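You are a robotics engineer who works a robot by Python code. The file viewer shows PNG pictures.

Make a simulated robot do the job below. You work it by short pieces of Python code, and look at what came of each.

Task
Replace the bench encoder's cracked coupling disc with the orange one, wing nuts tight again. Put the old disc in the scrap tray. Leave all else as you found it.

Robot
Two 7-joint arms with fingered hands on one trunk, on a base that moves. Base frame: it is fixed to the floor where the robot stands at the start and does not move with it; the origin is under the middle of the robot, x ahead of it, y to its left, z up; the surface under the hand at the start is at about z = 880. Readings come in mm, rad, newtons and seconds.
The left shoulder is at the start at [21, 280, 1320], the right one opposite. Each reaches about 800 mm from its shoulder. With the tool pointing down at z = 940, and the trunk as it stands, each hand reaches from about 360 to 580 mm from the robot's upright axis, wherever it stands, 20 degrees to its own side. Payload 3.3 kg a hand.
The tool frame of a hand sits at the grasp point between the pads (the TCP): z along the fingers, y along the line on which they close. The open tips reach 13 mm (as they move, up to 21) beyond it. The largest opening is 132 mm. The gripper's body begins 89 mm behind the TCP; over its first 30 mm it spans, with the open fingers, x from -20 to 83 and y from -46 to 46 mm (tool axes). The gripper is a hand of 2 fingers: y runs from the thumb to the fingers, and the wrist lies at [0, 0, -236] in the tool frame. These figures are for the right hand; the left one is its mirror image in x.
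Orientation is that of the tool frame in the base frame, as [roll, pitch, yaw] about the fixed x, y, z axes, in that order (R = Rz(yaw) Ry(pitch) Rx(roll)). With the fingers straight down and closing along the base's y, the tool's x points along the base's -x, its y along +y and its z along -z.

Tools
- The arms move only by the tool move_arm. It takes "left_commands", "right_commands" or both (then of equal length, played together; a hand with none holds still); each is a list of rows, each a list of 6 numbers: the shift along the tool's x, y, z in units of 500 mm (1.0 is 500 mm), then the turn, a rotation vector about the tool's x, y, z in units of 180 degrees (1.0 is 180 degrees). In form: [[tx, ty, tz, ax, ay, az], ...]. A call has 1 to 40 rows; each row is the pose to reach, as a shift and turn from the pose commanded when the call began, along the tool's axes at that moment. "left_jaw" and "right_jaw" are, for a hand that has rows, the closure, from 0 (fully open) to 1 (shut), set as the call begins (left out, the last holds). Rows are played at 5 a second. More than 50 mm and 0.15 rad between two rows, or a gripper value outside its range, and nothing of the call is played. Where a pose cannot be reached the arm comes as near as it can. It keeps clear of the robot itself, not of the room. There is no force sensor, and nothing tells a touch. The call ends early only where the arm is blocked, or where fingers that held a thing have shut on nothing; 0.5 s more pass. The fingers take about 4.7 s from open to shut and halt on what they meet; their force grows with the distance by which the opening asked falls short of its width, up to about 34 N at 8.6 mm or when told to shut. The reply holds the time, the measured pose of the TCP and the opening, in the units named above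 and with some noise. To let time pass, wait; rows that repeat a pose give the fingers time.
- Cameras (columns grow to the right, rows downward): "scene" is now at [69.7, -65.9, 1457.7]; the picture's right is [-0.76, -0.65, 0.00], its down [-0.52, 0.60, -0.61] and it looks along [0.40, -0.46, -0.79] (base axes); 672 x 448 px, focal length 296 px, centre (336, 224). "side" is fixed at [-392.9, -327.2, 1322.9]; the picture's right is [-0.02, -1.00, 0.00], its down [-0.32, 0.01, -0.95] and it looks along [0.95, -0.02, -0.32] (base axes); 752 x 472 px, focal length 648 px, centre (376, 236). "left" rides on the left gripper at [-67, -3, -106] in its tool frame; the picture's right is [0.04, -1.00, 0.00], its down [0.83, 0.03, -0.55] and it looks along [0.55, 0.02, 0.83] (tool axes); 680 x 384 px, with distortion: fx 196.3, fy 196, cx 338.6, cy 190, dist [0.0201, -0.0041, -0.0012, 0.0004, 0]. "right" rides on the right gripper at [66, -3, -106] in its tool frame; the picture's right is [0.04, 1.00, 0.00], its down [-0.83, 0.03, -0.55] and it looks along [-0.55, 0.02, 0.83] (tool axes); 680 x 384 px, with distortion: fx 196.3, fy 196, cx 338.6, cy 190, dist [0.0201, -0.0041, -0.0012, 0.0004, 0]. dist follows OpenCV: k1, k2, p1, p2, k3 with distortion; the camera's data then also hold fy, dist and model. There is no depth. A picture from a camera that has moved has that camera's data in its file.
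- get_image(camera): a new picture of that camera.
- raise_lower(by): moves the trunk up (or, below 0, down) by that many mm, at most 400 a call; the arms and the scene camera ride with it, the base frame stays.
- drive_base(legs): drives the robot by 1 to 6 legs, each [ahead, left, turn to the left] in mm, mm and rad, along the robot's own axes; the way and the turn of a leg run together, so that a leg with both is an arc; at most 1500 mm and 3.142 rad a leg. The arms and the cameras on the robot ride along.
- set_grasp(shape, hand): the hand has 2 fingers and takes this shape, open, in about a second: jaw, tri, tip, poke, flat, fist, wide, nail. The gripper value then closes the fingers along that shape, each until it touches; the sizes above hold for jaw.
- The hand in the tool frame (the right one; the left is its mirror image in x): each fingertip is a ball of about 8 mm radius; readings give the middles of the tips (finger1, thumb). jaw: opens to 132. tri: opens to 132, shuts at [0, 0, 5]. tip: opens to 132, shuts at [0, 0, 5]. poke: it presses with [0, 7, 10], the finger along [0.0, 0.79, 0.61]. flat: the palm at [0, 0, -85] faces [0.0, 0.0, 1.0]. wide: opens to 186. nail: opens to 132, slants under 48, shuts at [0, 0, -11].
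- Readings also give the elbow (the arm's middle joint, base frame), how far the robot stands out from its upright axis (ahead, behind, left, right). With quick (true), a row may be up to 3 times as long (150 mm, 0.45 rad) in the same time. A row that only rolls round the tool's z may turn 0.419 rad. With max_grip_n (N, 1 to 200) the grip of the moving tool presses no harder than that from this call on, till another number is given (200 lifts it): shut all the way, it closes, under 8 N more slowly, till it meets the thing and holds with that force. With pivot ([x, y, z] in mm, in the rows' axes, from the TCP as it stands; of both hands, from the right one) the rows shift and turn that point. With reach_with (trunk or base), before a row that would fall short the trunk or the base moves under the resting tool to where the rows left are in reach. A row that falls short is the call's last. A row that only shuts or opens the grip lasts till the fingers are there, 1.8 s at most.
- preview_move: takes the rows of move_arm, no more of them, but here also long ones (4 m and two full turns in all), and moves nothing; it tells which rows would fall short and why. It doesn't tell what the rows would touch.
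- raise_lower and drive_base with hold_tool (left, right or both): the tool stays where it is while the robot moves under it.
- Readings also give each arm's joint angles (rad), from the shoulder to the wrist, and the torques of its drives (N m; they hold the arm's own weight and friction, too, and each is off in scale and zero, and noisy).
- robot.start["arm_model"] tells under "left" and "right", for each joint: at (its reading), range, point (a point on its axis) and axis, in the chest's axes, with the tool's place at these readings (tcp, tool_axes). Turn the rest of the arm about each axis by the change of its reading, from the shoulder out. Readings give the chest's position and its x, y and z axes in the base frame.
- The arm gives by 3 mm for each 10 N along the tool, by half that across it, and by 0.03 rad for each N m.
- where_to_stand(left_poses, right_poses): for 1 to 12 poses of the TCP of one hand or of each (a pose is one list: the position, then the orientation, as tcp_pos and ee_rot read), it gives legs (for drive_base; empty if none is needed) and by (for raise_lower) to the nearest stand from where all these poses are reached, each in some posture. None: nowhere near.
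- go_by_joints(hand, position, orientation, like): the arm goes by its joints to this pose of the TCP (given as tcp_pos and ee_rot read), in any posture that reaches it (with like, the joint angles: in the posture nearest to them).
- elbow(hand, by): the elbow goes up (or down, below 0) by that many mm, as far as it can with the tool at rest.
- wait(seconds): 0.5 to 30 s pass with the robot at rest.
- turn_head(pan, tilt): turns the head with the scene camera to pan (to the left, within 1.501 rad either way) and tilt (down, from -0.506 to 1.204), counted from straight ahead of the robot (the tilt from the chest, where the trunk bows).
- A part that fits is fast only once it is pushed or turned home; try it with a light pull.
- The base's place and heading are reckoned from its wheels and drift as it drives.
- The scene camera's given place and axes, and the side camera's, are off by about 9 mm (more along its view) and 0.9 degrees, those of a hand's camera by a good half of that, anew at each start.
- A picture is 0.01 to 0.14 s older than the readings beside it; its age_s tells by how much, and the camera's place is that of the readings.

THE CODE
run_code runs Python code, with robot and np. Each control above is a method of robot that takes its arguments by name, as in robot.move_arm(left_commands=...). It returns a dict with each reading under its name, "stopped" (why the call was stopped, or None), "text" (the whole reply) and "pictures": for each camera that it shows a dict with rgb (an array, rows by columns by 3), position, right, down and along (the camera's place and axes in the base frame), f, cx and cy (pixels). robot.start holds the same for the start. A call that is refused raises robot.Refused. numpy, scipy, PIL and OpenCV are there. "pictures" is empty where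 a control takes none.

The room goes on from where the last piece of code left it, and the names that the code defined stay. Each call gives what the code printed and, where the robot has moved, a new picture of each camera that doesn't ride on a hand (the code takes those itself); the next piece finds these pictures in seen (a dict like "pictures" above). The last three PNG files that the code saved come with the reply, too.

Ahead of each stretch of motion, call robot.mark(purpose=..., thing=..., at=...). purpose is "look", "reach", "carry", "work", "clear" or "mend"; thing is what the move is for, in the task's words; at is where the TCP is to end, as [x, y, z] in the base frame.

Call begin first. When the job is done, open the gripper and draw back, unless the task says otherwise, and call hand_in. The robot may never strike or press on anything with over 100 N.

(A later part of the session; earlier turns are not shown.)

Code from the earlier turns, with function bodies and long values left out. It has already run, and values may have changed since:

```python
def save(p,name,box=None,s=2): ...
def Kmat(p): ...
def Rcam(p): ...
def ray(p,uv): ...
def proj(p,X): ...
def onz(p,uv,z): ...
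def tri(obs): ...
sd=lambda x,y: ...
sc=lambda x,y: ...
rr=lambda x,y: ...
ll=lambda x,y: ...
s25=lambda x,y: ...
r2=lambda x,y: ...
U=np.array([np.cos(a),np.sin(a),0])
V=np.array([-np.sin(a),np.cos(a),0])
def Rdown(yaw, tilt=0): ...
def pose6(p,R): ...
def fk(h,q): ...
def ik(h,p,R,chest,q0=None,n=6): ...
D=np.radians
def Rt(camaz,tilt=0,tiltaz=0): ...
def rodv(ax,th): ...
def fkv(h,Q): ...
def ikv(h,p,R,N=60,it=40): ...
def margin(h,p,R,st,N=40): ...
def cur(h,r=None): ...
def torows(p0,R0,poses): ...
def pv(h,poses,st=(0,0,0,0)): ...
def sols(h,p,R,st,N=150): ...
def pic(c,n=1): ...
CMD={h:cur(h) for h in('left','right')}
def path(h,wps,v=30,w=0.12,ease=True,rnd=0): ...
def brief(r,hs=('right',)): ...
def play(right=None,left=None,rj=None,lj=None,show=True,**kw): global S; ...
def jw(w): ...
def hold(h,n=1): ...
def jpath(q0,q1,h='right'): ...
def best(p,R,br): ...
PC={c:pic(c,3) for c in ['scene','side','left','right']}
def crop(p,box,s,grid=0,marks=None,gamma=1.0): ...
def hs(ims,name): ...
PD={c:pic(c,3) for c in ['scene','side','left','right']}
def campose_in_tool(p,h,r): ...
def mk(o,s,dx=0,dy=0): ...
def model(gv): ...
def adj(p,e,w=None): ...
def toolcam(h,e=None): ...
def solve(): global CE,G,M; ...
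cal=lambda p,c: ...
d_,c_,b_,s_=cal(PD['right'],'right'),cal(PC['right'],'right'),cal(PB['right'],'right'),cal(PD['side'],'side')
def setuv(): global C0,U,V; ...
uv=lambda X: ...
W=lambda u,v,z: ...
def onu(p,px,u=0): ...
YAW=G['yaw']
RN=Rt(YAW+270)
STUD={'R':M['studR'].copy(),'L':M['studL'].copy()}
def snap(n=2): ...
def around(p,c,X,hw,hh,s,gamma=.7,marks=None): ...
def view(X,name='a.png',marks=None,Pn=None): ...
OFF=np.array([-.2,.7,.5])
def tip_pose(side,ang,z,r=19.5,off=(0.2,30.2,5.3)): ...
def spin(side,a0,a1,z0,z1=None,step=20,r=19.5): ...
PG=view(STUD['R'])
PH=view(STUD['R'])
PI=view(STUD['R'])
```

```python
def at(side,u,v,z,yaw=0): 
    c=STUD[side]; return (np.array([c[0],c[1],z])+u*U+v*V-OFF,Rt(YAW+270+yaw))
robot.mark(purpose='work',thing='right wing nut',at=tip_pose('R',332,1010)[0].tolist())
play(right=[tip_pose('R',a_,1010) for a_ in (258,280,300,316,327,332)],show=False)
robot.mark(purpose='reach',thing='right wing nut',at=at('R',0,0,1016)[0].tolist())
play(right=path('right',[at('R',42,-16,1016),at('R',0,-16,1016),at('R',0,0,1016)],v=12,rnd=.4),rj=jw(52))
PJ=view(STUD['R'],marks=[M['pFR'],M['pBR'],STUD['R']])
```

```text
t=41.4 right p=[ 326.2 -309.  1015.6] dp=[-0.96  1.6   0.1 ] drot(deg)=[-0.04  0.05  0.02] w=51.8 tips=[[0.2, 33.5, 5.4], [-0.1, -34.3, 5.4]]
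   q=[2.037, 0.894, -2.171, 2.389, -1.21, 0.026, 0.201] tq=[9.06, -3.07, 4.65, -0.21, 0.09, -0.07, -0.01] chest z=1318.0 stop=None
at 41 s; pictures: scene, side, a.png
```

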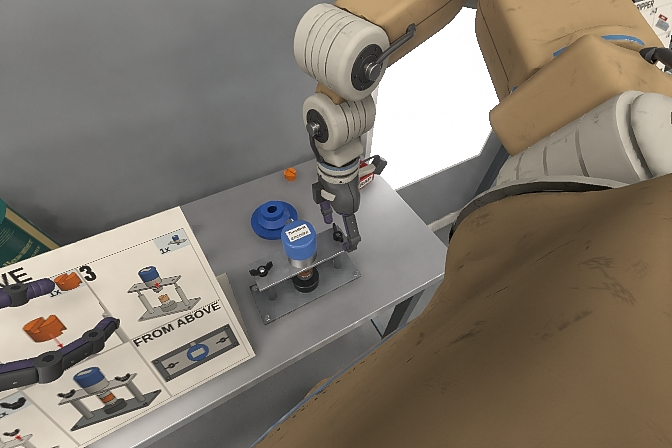

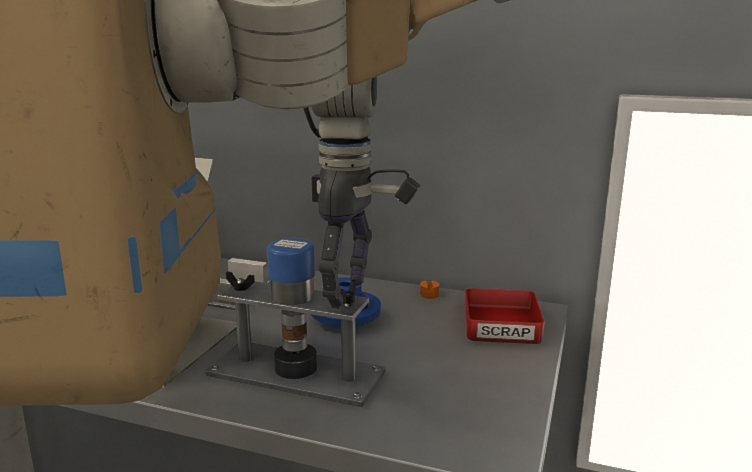

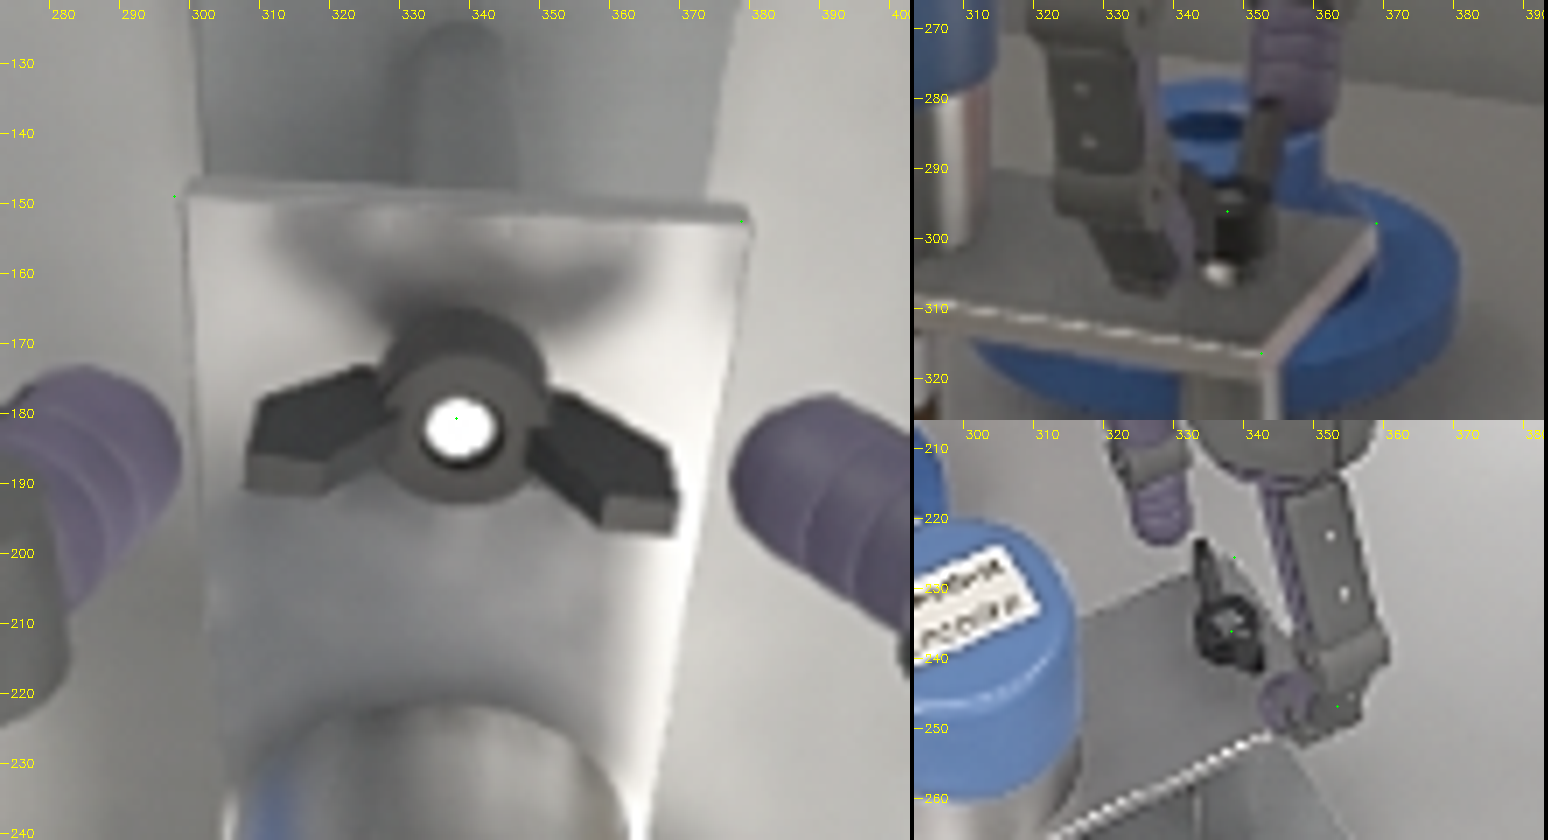

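```python
def intool(px,z,h='right'):
    o,v=ray(toolcam(h),px); return o+v*(z-o[2])/v[2]
print('stud',intool((338.8,182.3),14.6),'wings',intool((308.3,188.8),0.7),intool((369.6,194.9),0.7))
robot.mark(purpose='reach',thing='right wing nut',at=at('R',0,0,1016)[0].tolist())
play(right=[at('R',0,0,1016,-4)]*5,rj=1,max_grip_n=12)
PK=view(STUD['R'],'a.png')
robot.mark(purpose='carry',thing='right wing nut',at=W(-10,-175,902).tolist())
play(right=[at('R',0,0,z,-4) for z in (1018,1021,1025,1030)])
PL=view(STUD['R'],'b.png')
```

```text
stud [-1.23  0.52 14.6 ] wings [  1.52 -18.86   0.7 ] [-1.38 20.35  0.7 ]
t=42.8 right p=[ 326.6 -309.6 1016.5] dp=[-0.56  1.    1.  ] drot(deg)=[0.06 0.14 0.3 ] w=35.3 tips=[[-0.7, 25.2, 4.7], [0.4, -25.1, 5.0]]
   q=[2.032, 0.897, -2.169, 2.388, -1.211, 0.026, 0.264] tq=[8.73, -2.8, 4.47, -1.03, 0.08, -0.07, -0.05] chest z=1318.0 stop=None
t=44.2 right p=[ 326.7 -309.9 1030. ] dp=[-0.46  0.7   0.5 ] drot(deg)=[0.06 0.14 0.41] w=34.7 tips=[[-0.7, 25.2, 4.7], [0.4, -25.1, 5.0]]
   q=[2.077, 0.906, -2.147, 2.407, -1.234, 0.079, 0.278] tq=[8.1, -3.27, 4.14, -1.32, 0.08, -0.05, -0.07] chest z=1318.0 stop=None
at 44 s; pictures: scene, side, a.png, b.png
```

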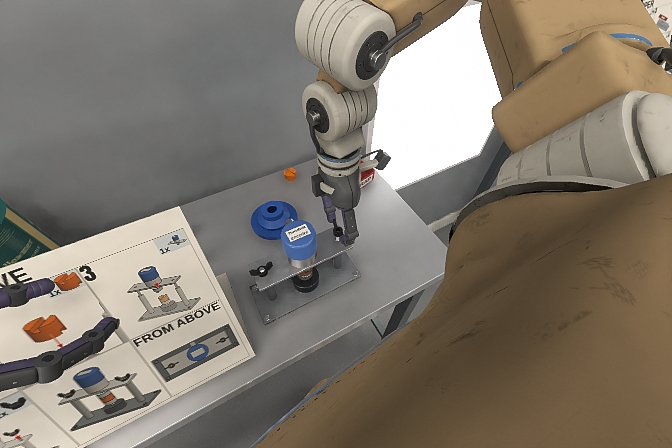

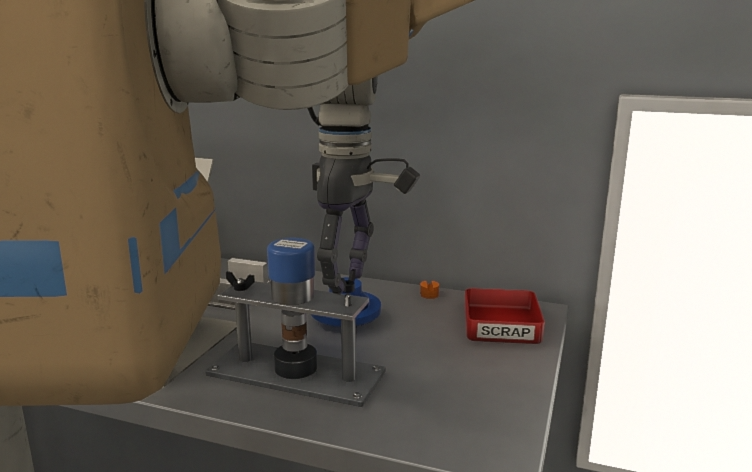

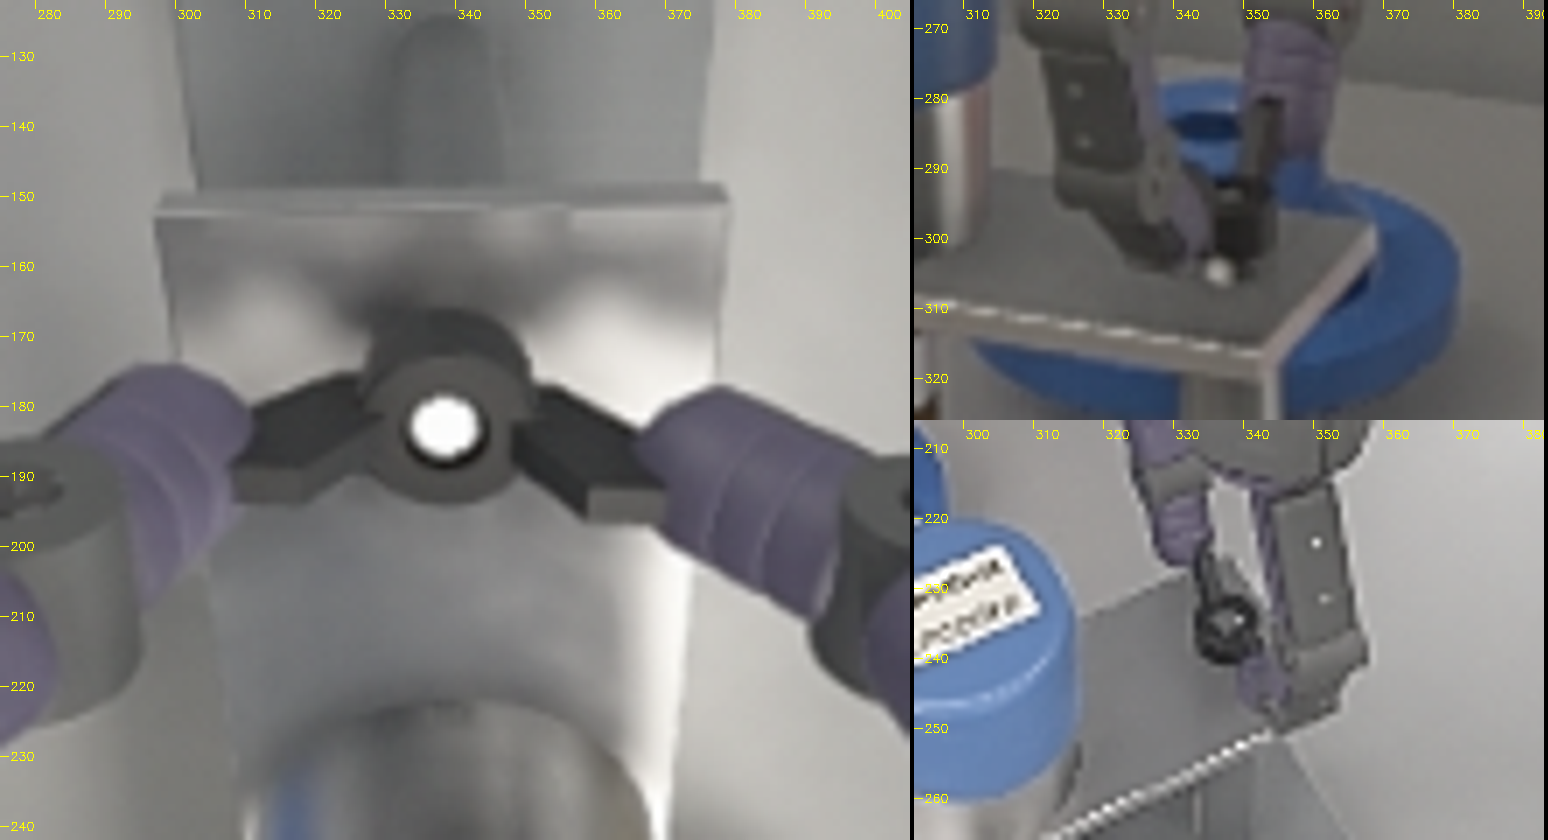

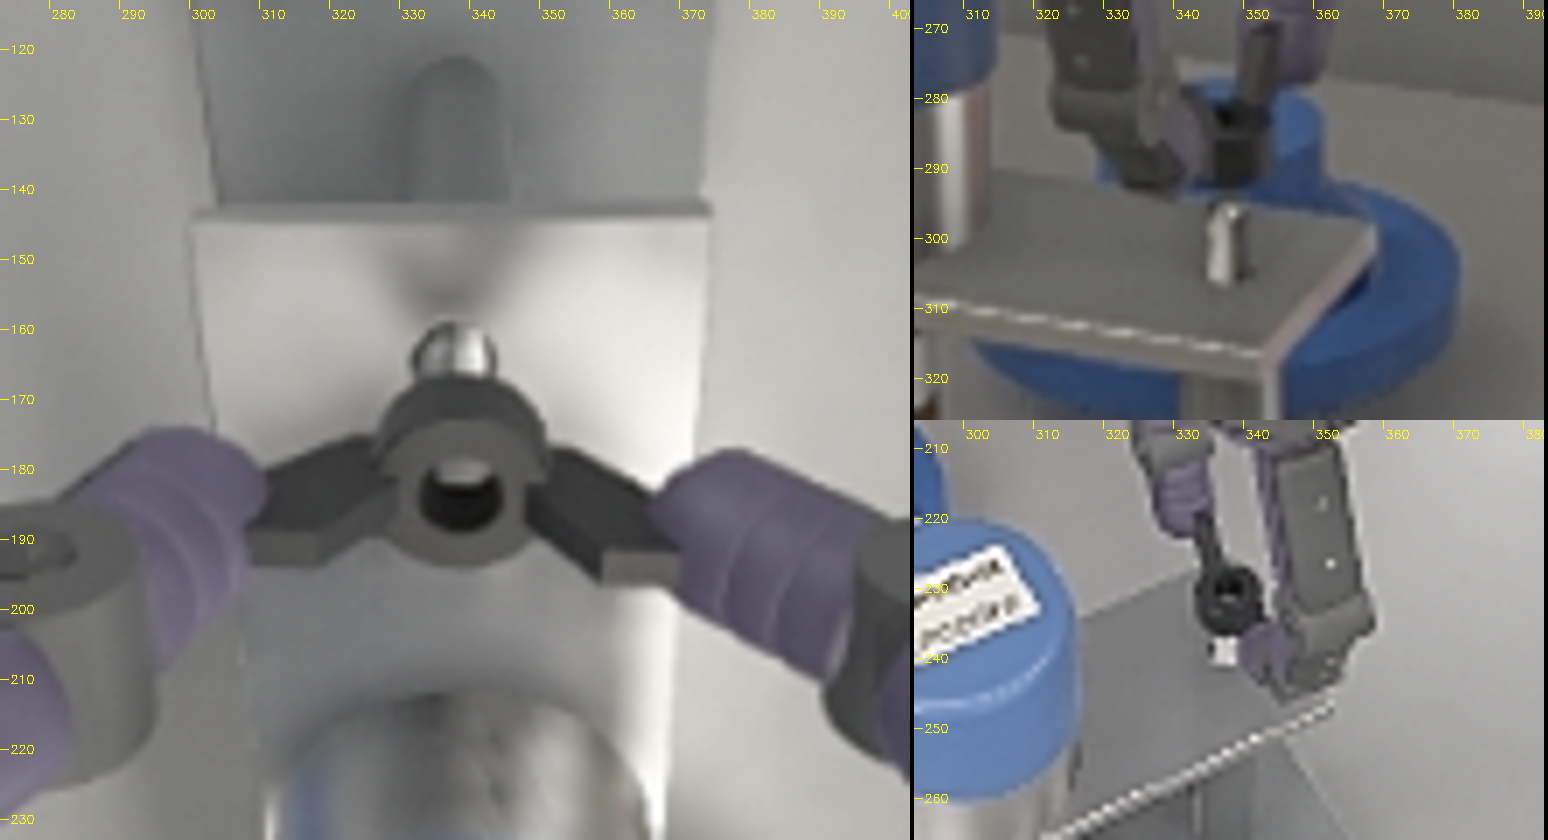

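```python
def bp(u,v,z,yaw=0): return (W(u,v,z)-OFF,Rt(YAW+270+yaw))
PARK={'R':(0,-190),'L':(0,-150)}
robot.mark(purpose='carry',thing='right wing nut',at=bp(*PARK['R'],901.5)[0].tolist())
play(right=path('right',[bp(0,-150,1030,-2),bp(0,-190,975),bp(0,-190,910)],v=28,rnd=1)+[bp(0,-190,904),bp(0,-190,901.5)])
PM=view(W(0,-190,890),'a.png',marks=[W(0,-190,879.5)])
```

```text
t=46.8 right p=[ 286.6 -418.6  902.1] dp=[-0.53  0.22  1.1 ] drot(deg)=[-0.15  0.09 -0.03] w=34.7 tips=[[-0.7, 25.2, 4.7], [0.4, -25.1, 5.0]]
   q=[1.59, 1.321, -2.159, 2.147, -1.072, -0.302, -0.463] tq=[6.7, 0.12, 4.35, 0.95, 0.13, -0.12, -0.02] chest z=1318.2 stop=None
at 47 s; pictures: scene, side, a.png
```

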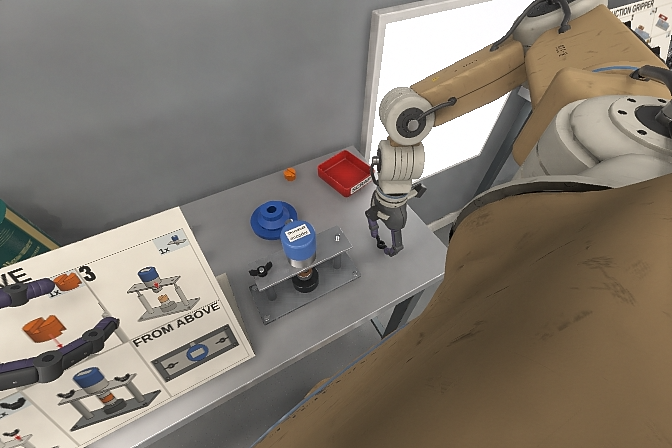

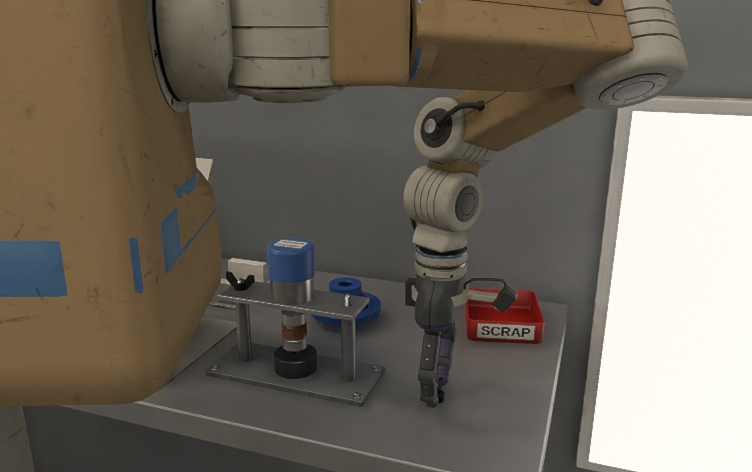

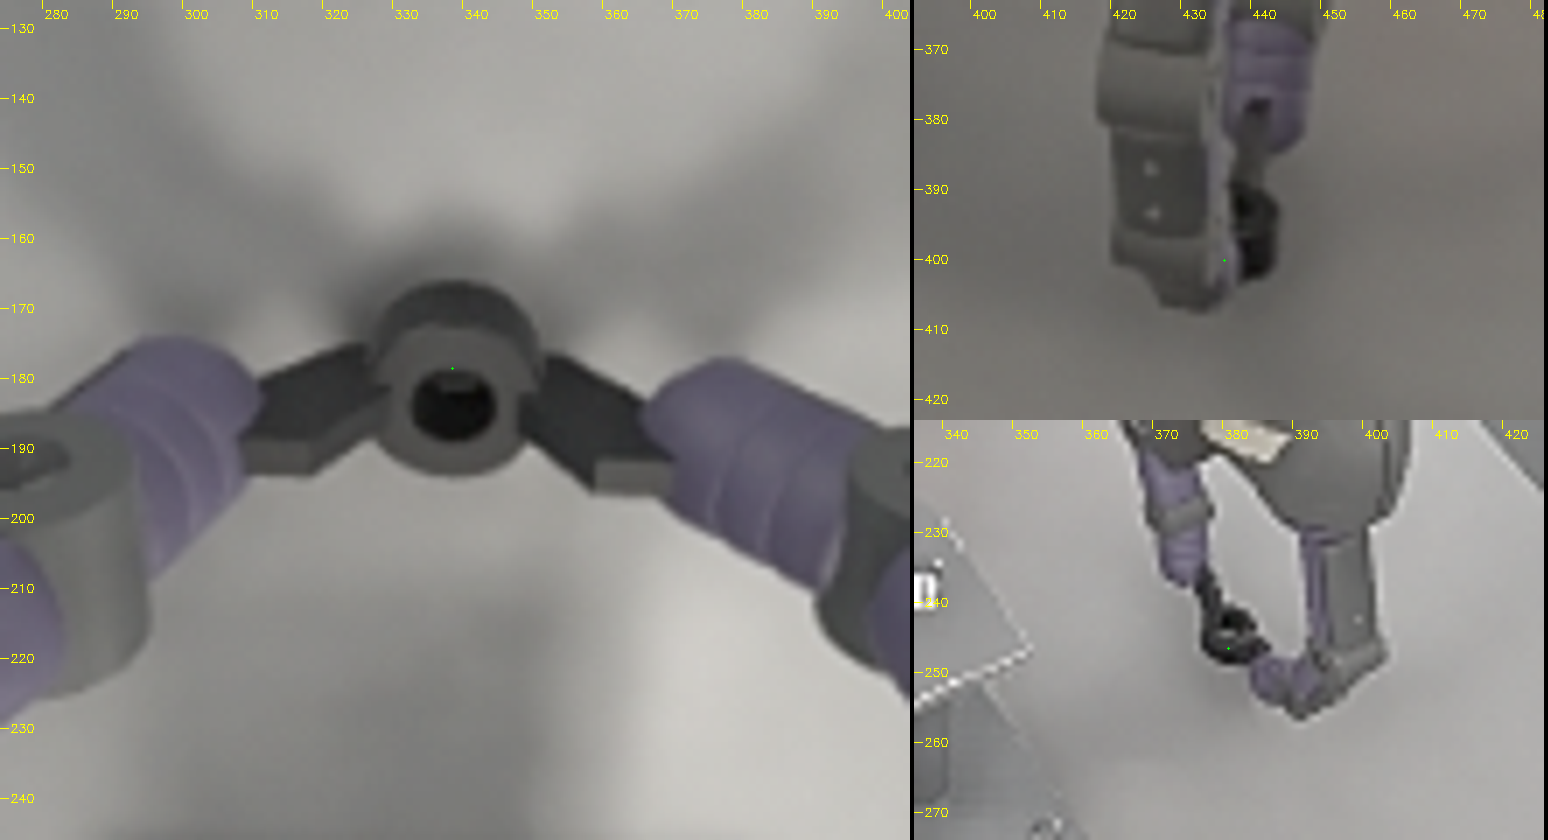

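```python
print('board corner',uv(onz(d_,(380,240),880)), uv(tri([(cal(PC['scene'],'scene'),(179.4,206.6)),(cal(PC['left'],'left'),(353,175.5))])[0]))
robot.mark(purpose='clear',thing='right wing nut',at=bp(0,-190,930)[0].tolist())
play(right=[bp(0,-190,900.3)]*3,rj=jw(44))
robot.mark(purpose='reach',thing='left wing nut',at=tip_pose('L',218,1005)[0].tolist())
wp=[bp(0,-190,930),bp(0,-160,1030),bp(5,-60,1090),bp(13,55,1090),tip_pose('L',218,1040,21),tip_pose('L',218,1022,21)]
print(robot.preview_move(right_commands=torows(*CMD['right'],wp))['text'])
PN=view(W(0,-190,890),'b.png')
```

```text
board corner [-86.56 148.61 880.  ] [  60.83  142.21 1143.5 ]
t=47.6 right p=[ 287.4 -420.   900.5] dp=[ 0.27 -1.18  0.7 ] drot(deg)=[-0.17  0.03 -0.03] w=42.4 tips=[[-1.0, 29.2, 4.4], [0.0, -30.0, 5.3]]
   q=[1.588, 1.321, -2.159, 2.143, -1.068, -0.302, -0.466] tq=[6.4, 0.12, 4.27, 0.6, 0.12, -0.06, -0.02] chest z=1318.2 stop=None
every row is in reach
right fingertips at the last pose, as now bent (base frame): [[361.0, -178.0, 1022.0], [417.0, -198.0, 1022.0]]
at 48 s; pictures: scene, side, b.png
```

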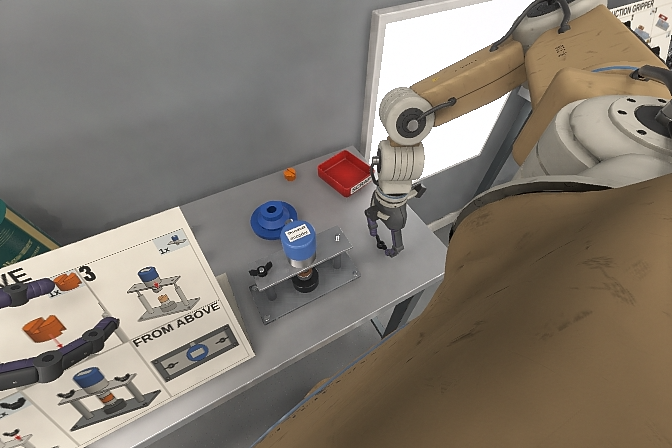

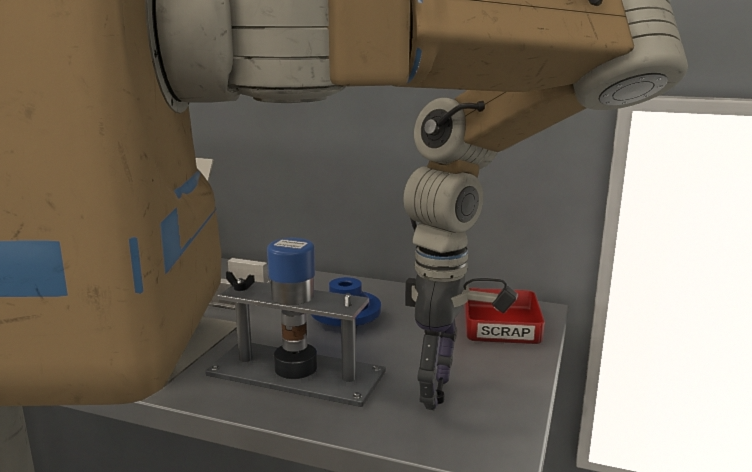

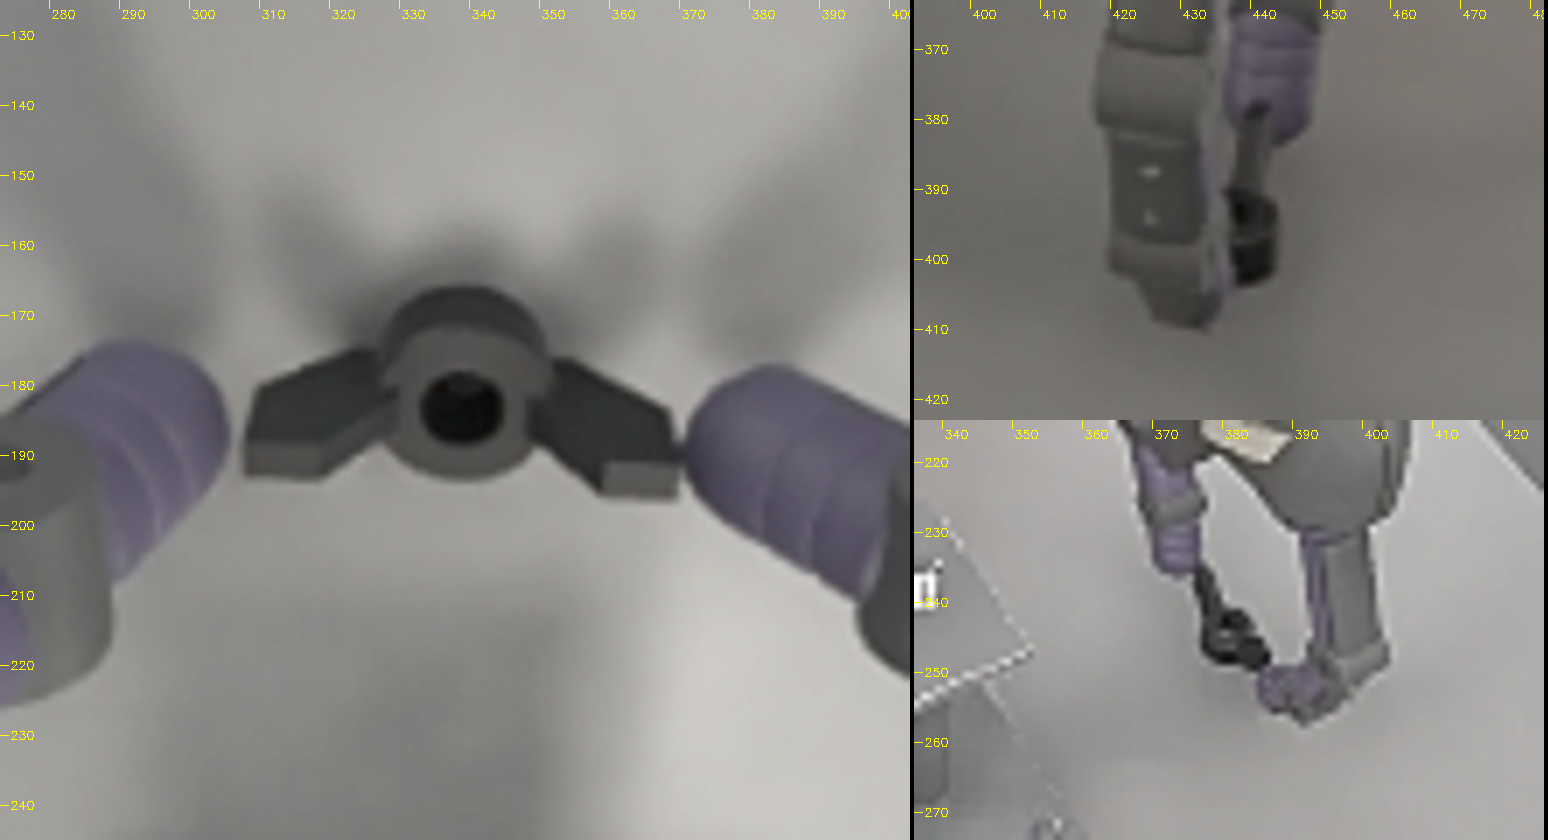

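```python
TIPOFF=np.array([0,31.8,5.3])
def tip_pose(side,ang,z,r=19.5):
    c=STUD[side]; t=np.array([c[0],c[1],z])+r*(np.cos(D(ang))*U+np.sin(D(ang))*V)
    return (t-RN.apply(TIPOFF)-OFF,RN)
STUD['L']=M['studL']-0.5*U+1.0*V
robot.mark(purpose='reach',thing='left wing nut',at=tip_pose('L',218,1005,21)[0].tolist())
wp=[bp(0,-190,935),bp(0,-160,1030),bp(5,-70,1092),bp(13,62,1092),tip_pose('L',218,1040,21),tip_pose('L',218,1020,21)]
play(right=[bp(0,-190,902)]+path('right',wp,v=34,rnd=.7),rj=jw(48))
PO=view(STUD['L'],'a.png',marks=[M['pFL'],M['pBL'],STUD['L']])
hs([around(PO['left'],'left',STUD['L'],50,50,8,marks=[STUD['L']])],'b.png')
```

```text
t=51.9 right p=[ 388.9 -188.4 1026.1] dp=[-0.73 -1.02  1.3 ] drot(deg)=[-0.28  0.07 -0.03] w=47.0 tips=[[0.2, 31.7, 5.1], [-0.4, -32.0, 5.3]]
   q=[1.95, 0.417, -2.032, 2.063, -1.15, 0.159, 0.391] tq=[11.92, 0.19, 4.5, -1.78, 0.06, -0.05, -0.1] chest z=1319.4 stop=None
at 52 s; pictures: scene, side, a.png, b.png
```

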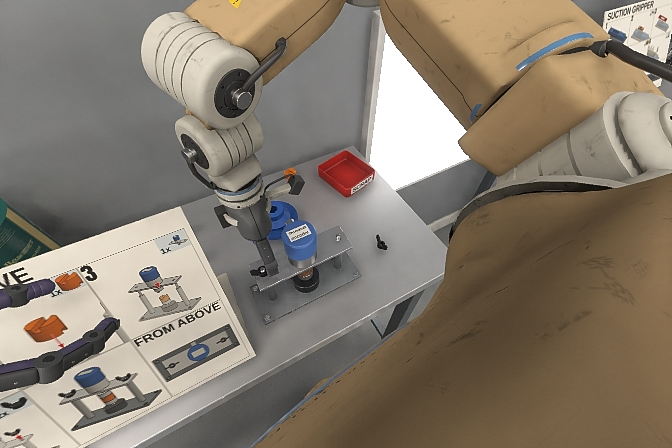

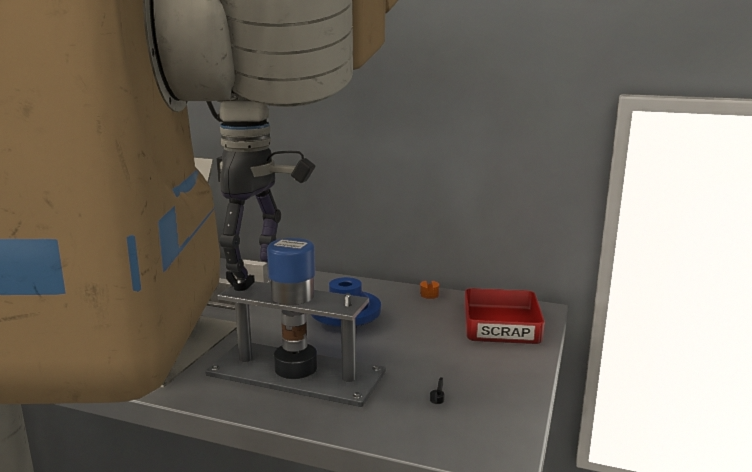

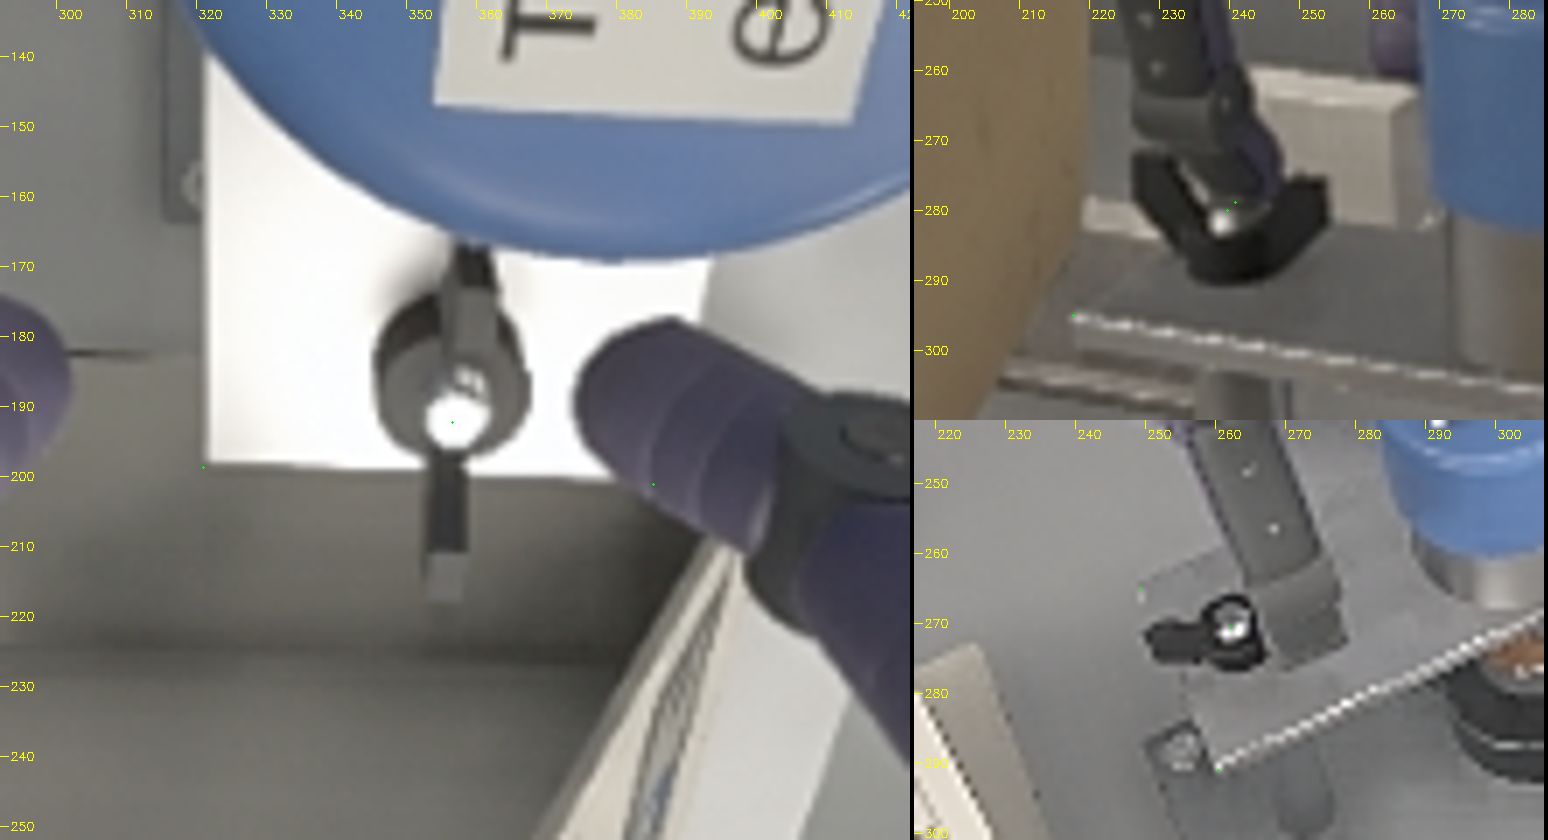

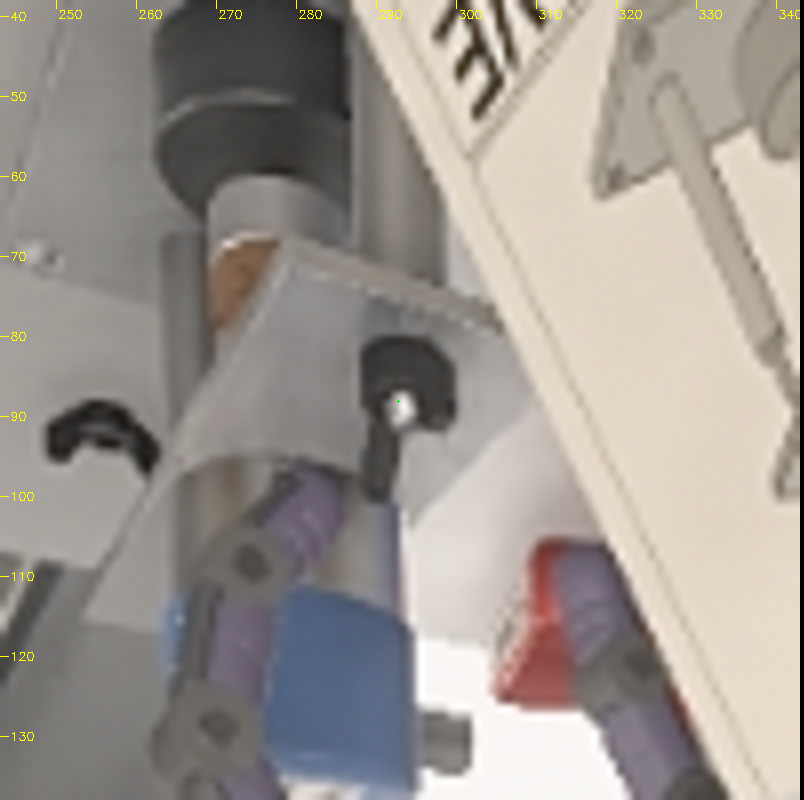

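```python
def incmd(px,ztool,h='right'): return CMD[h][0]+CMD[h][1].apply(intool(px,ztool,h))
sL=incmd((356.9,192.3),24.3)+OFF; print(sL,STUD['L'])
STUD['L']=np.array([sL[0],sL[1],1001.4])-0.7*V
robot.mark(purpose='work',thing='left wing nut',at=tip_pose('L',2313,1010)[0].tolist())
rows=[tip_pose('L',218,1013,21),tip_pose('L',219,1006,21)]+[tip_pose('L',a_,1004.5) for a_ in (228,238,247,256,268,284)]+spin('L',284,2260,1004.5,1010,27,19.3)+[tip_pose('L',a_,1010) for a_ in (2282,2298,2308,2313)]
print(len(rows))
play(right=rows[:30]); PP=view(STUD['L'],'a.png')
```

```text
[ 380.51 -166.66 1001.  ] [ 379.68 -169.22 1001.38]
86
t=58.4 right p=[ 397.4 -165.4 1010.7] dp=[-0.2  -0.81 -0.24] drot(deg)=[-0.07 -0.01 -0.03] w=51.1 tips=[[0.7, 36.6, 6.3], [-0.4, -32.0, 5.3]]
   q=[1.887, 0.339, -2.011, 1.977, -1.152, 0.136, 0.393] tq=[11.33, -0.04, 4.28, -1.24, -0.36, 0.11, -0.1] chest z=1317.8 stop=None
at 58 s; pictures: scene, side, a.png
```

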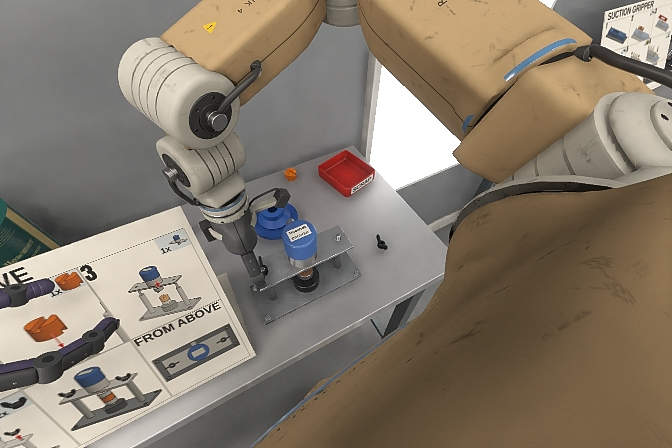

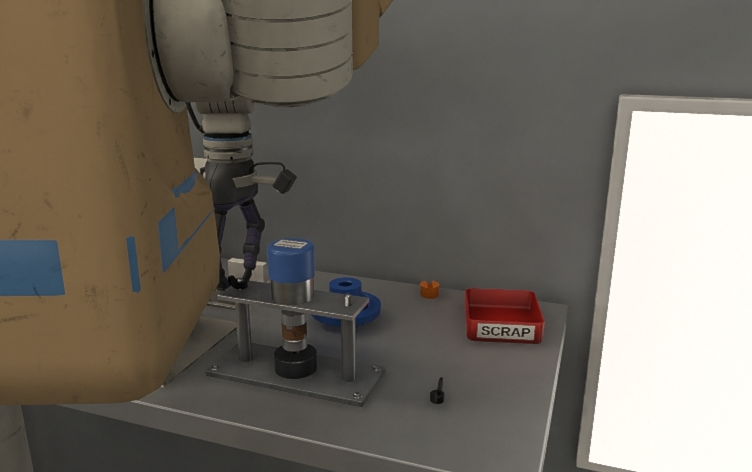

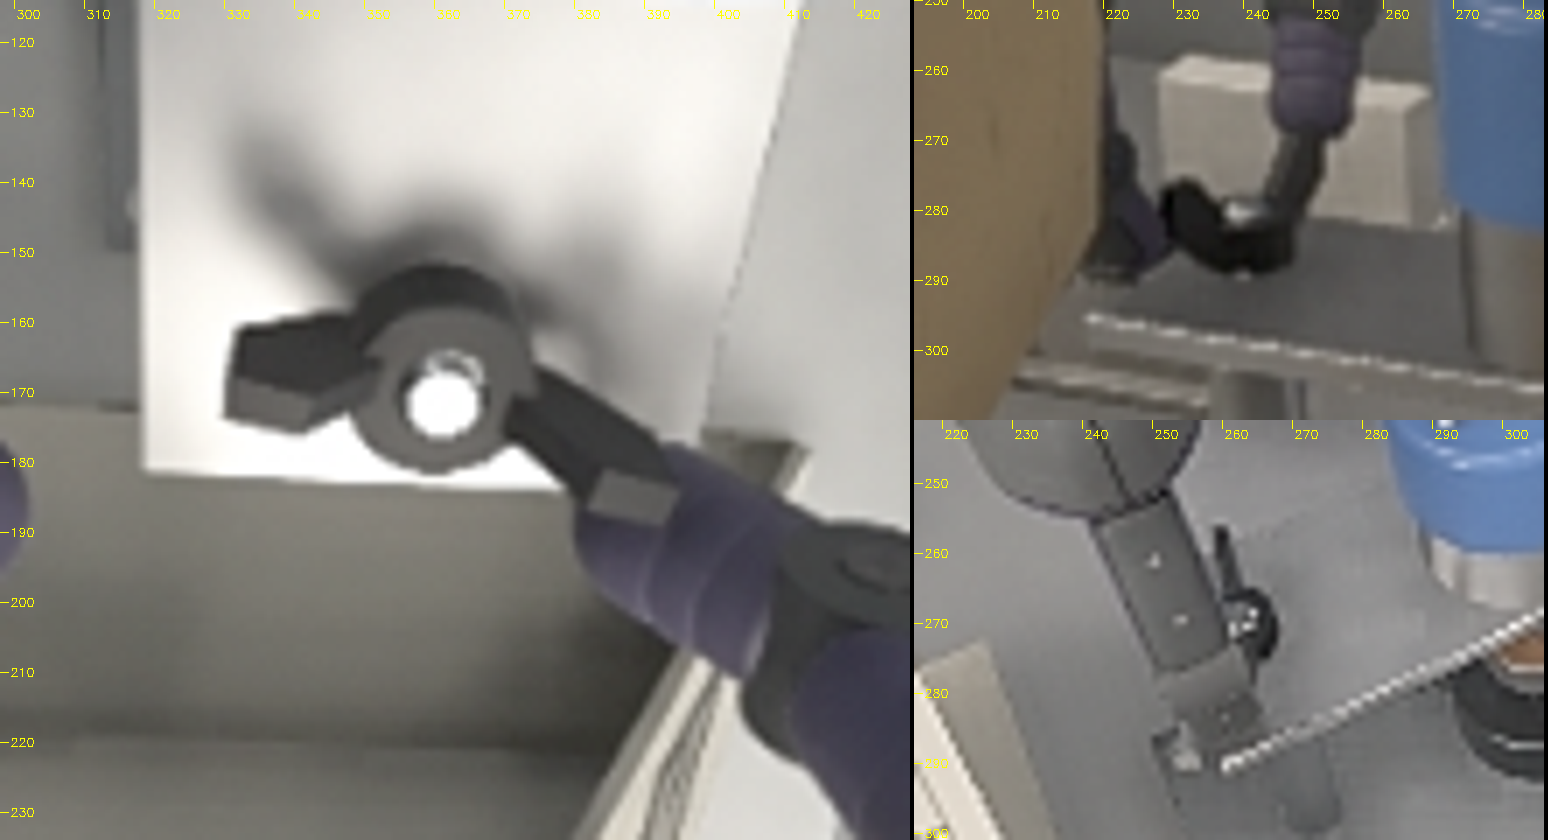

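```python
a0=284+22*(2260-284)/74
print(incmd((361.2,171.8),9.8)+OFF)
rows=spin('L',a0,2255,1006.3,1010,27,18)+[tip_pose('L',a_,1010,18.5) for a_ in (2278,2295,2305,2310)]
play(right=rows[:28],show=False); play(right=rows[28:])
PQ=view(STUD['L'],'b.png')
robot.mark(purpose='reach',thing='left wing nut',at=at('L',0,0,1016)[0].tolist())
play(right=[at('L',9,13,1016),at('L',1,12,1016),at('L',0,5,1016),at('L',0,0,1016)],rj=jw(52))
PR=view(STUD['L'],'a.png',marks=[STUD['L']])
```

```text
[ 380.19 -168.44 1001.64]
t=70.6 right p=[ 398.7 -163.9 1015.4] dp=[0.22 0.99 0.6 ] drot(deg)=[-0.04  0.05 -0.09] w=47.2 tips=[[0.1, 31.8, 3.9], [-0.4, -32.0, 5.3]]
   q=[1.883, 0.346, -1.988, 1.974, -1.175, 0.143, 0.386] tq=[12.91, 0.0, 5.14, -1.45, -0.04, 0.03, -0.07] chest z=1318.9 stop=None
t=71.8 right p=[ 380.4 -168.8 1014.7] dp=[-0.06 -0.78 -0.8 ] drot(deg)=[-0.07 -0.01  0.02] w=51.4 tips=[[-0.4, 33.4, 4.8], [0.6, -33.9, 5.1]]
   q=[1.901, 0.363, -1.993, 2.07, -1.164, 0.12, 0.456] tq=[12.0, -0.13, 4.97, -1.64, 0.07, -0.01, -0.1] chest z=1319.3 stop=None
at 72 s; pictures: scene, side, b.png, a.png
```

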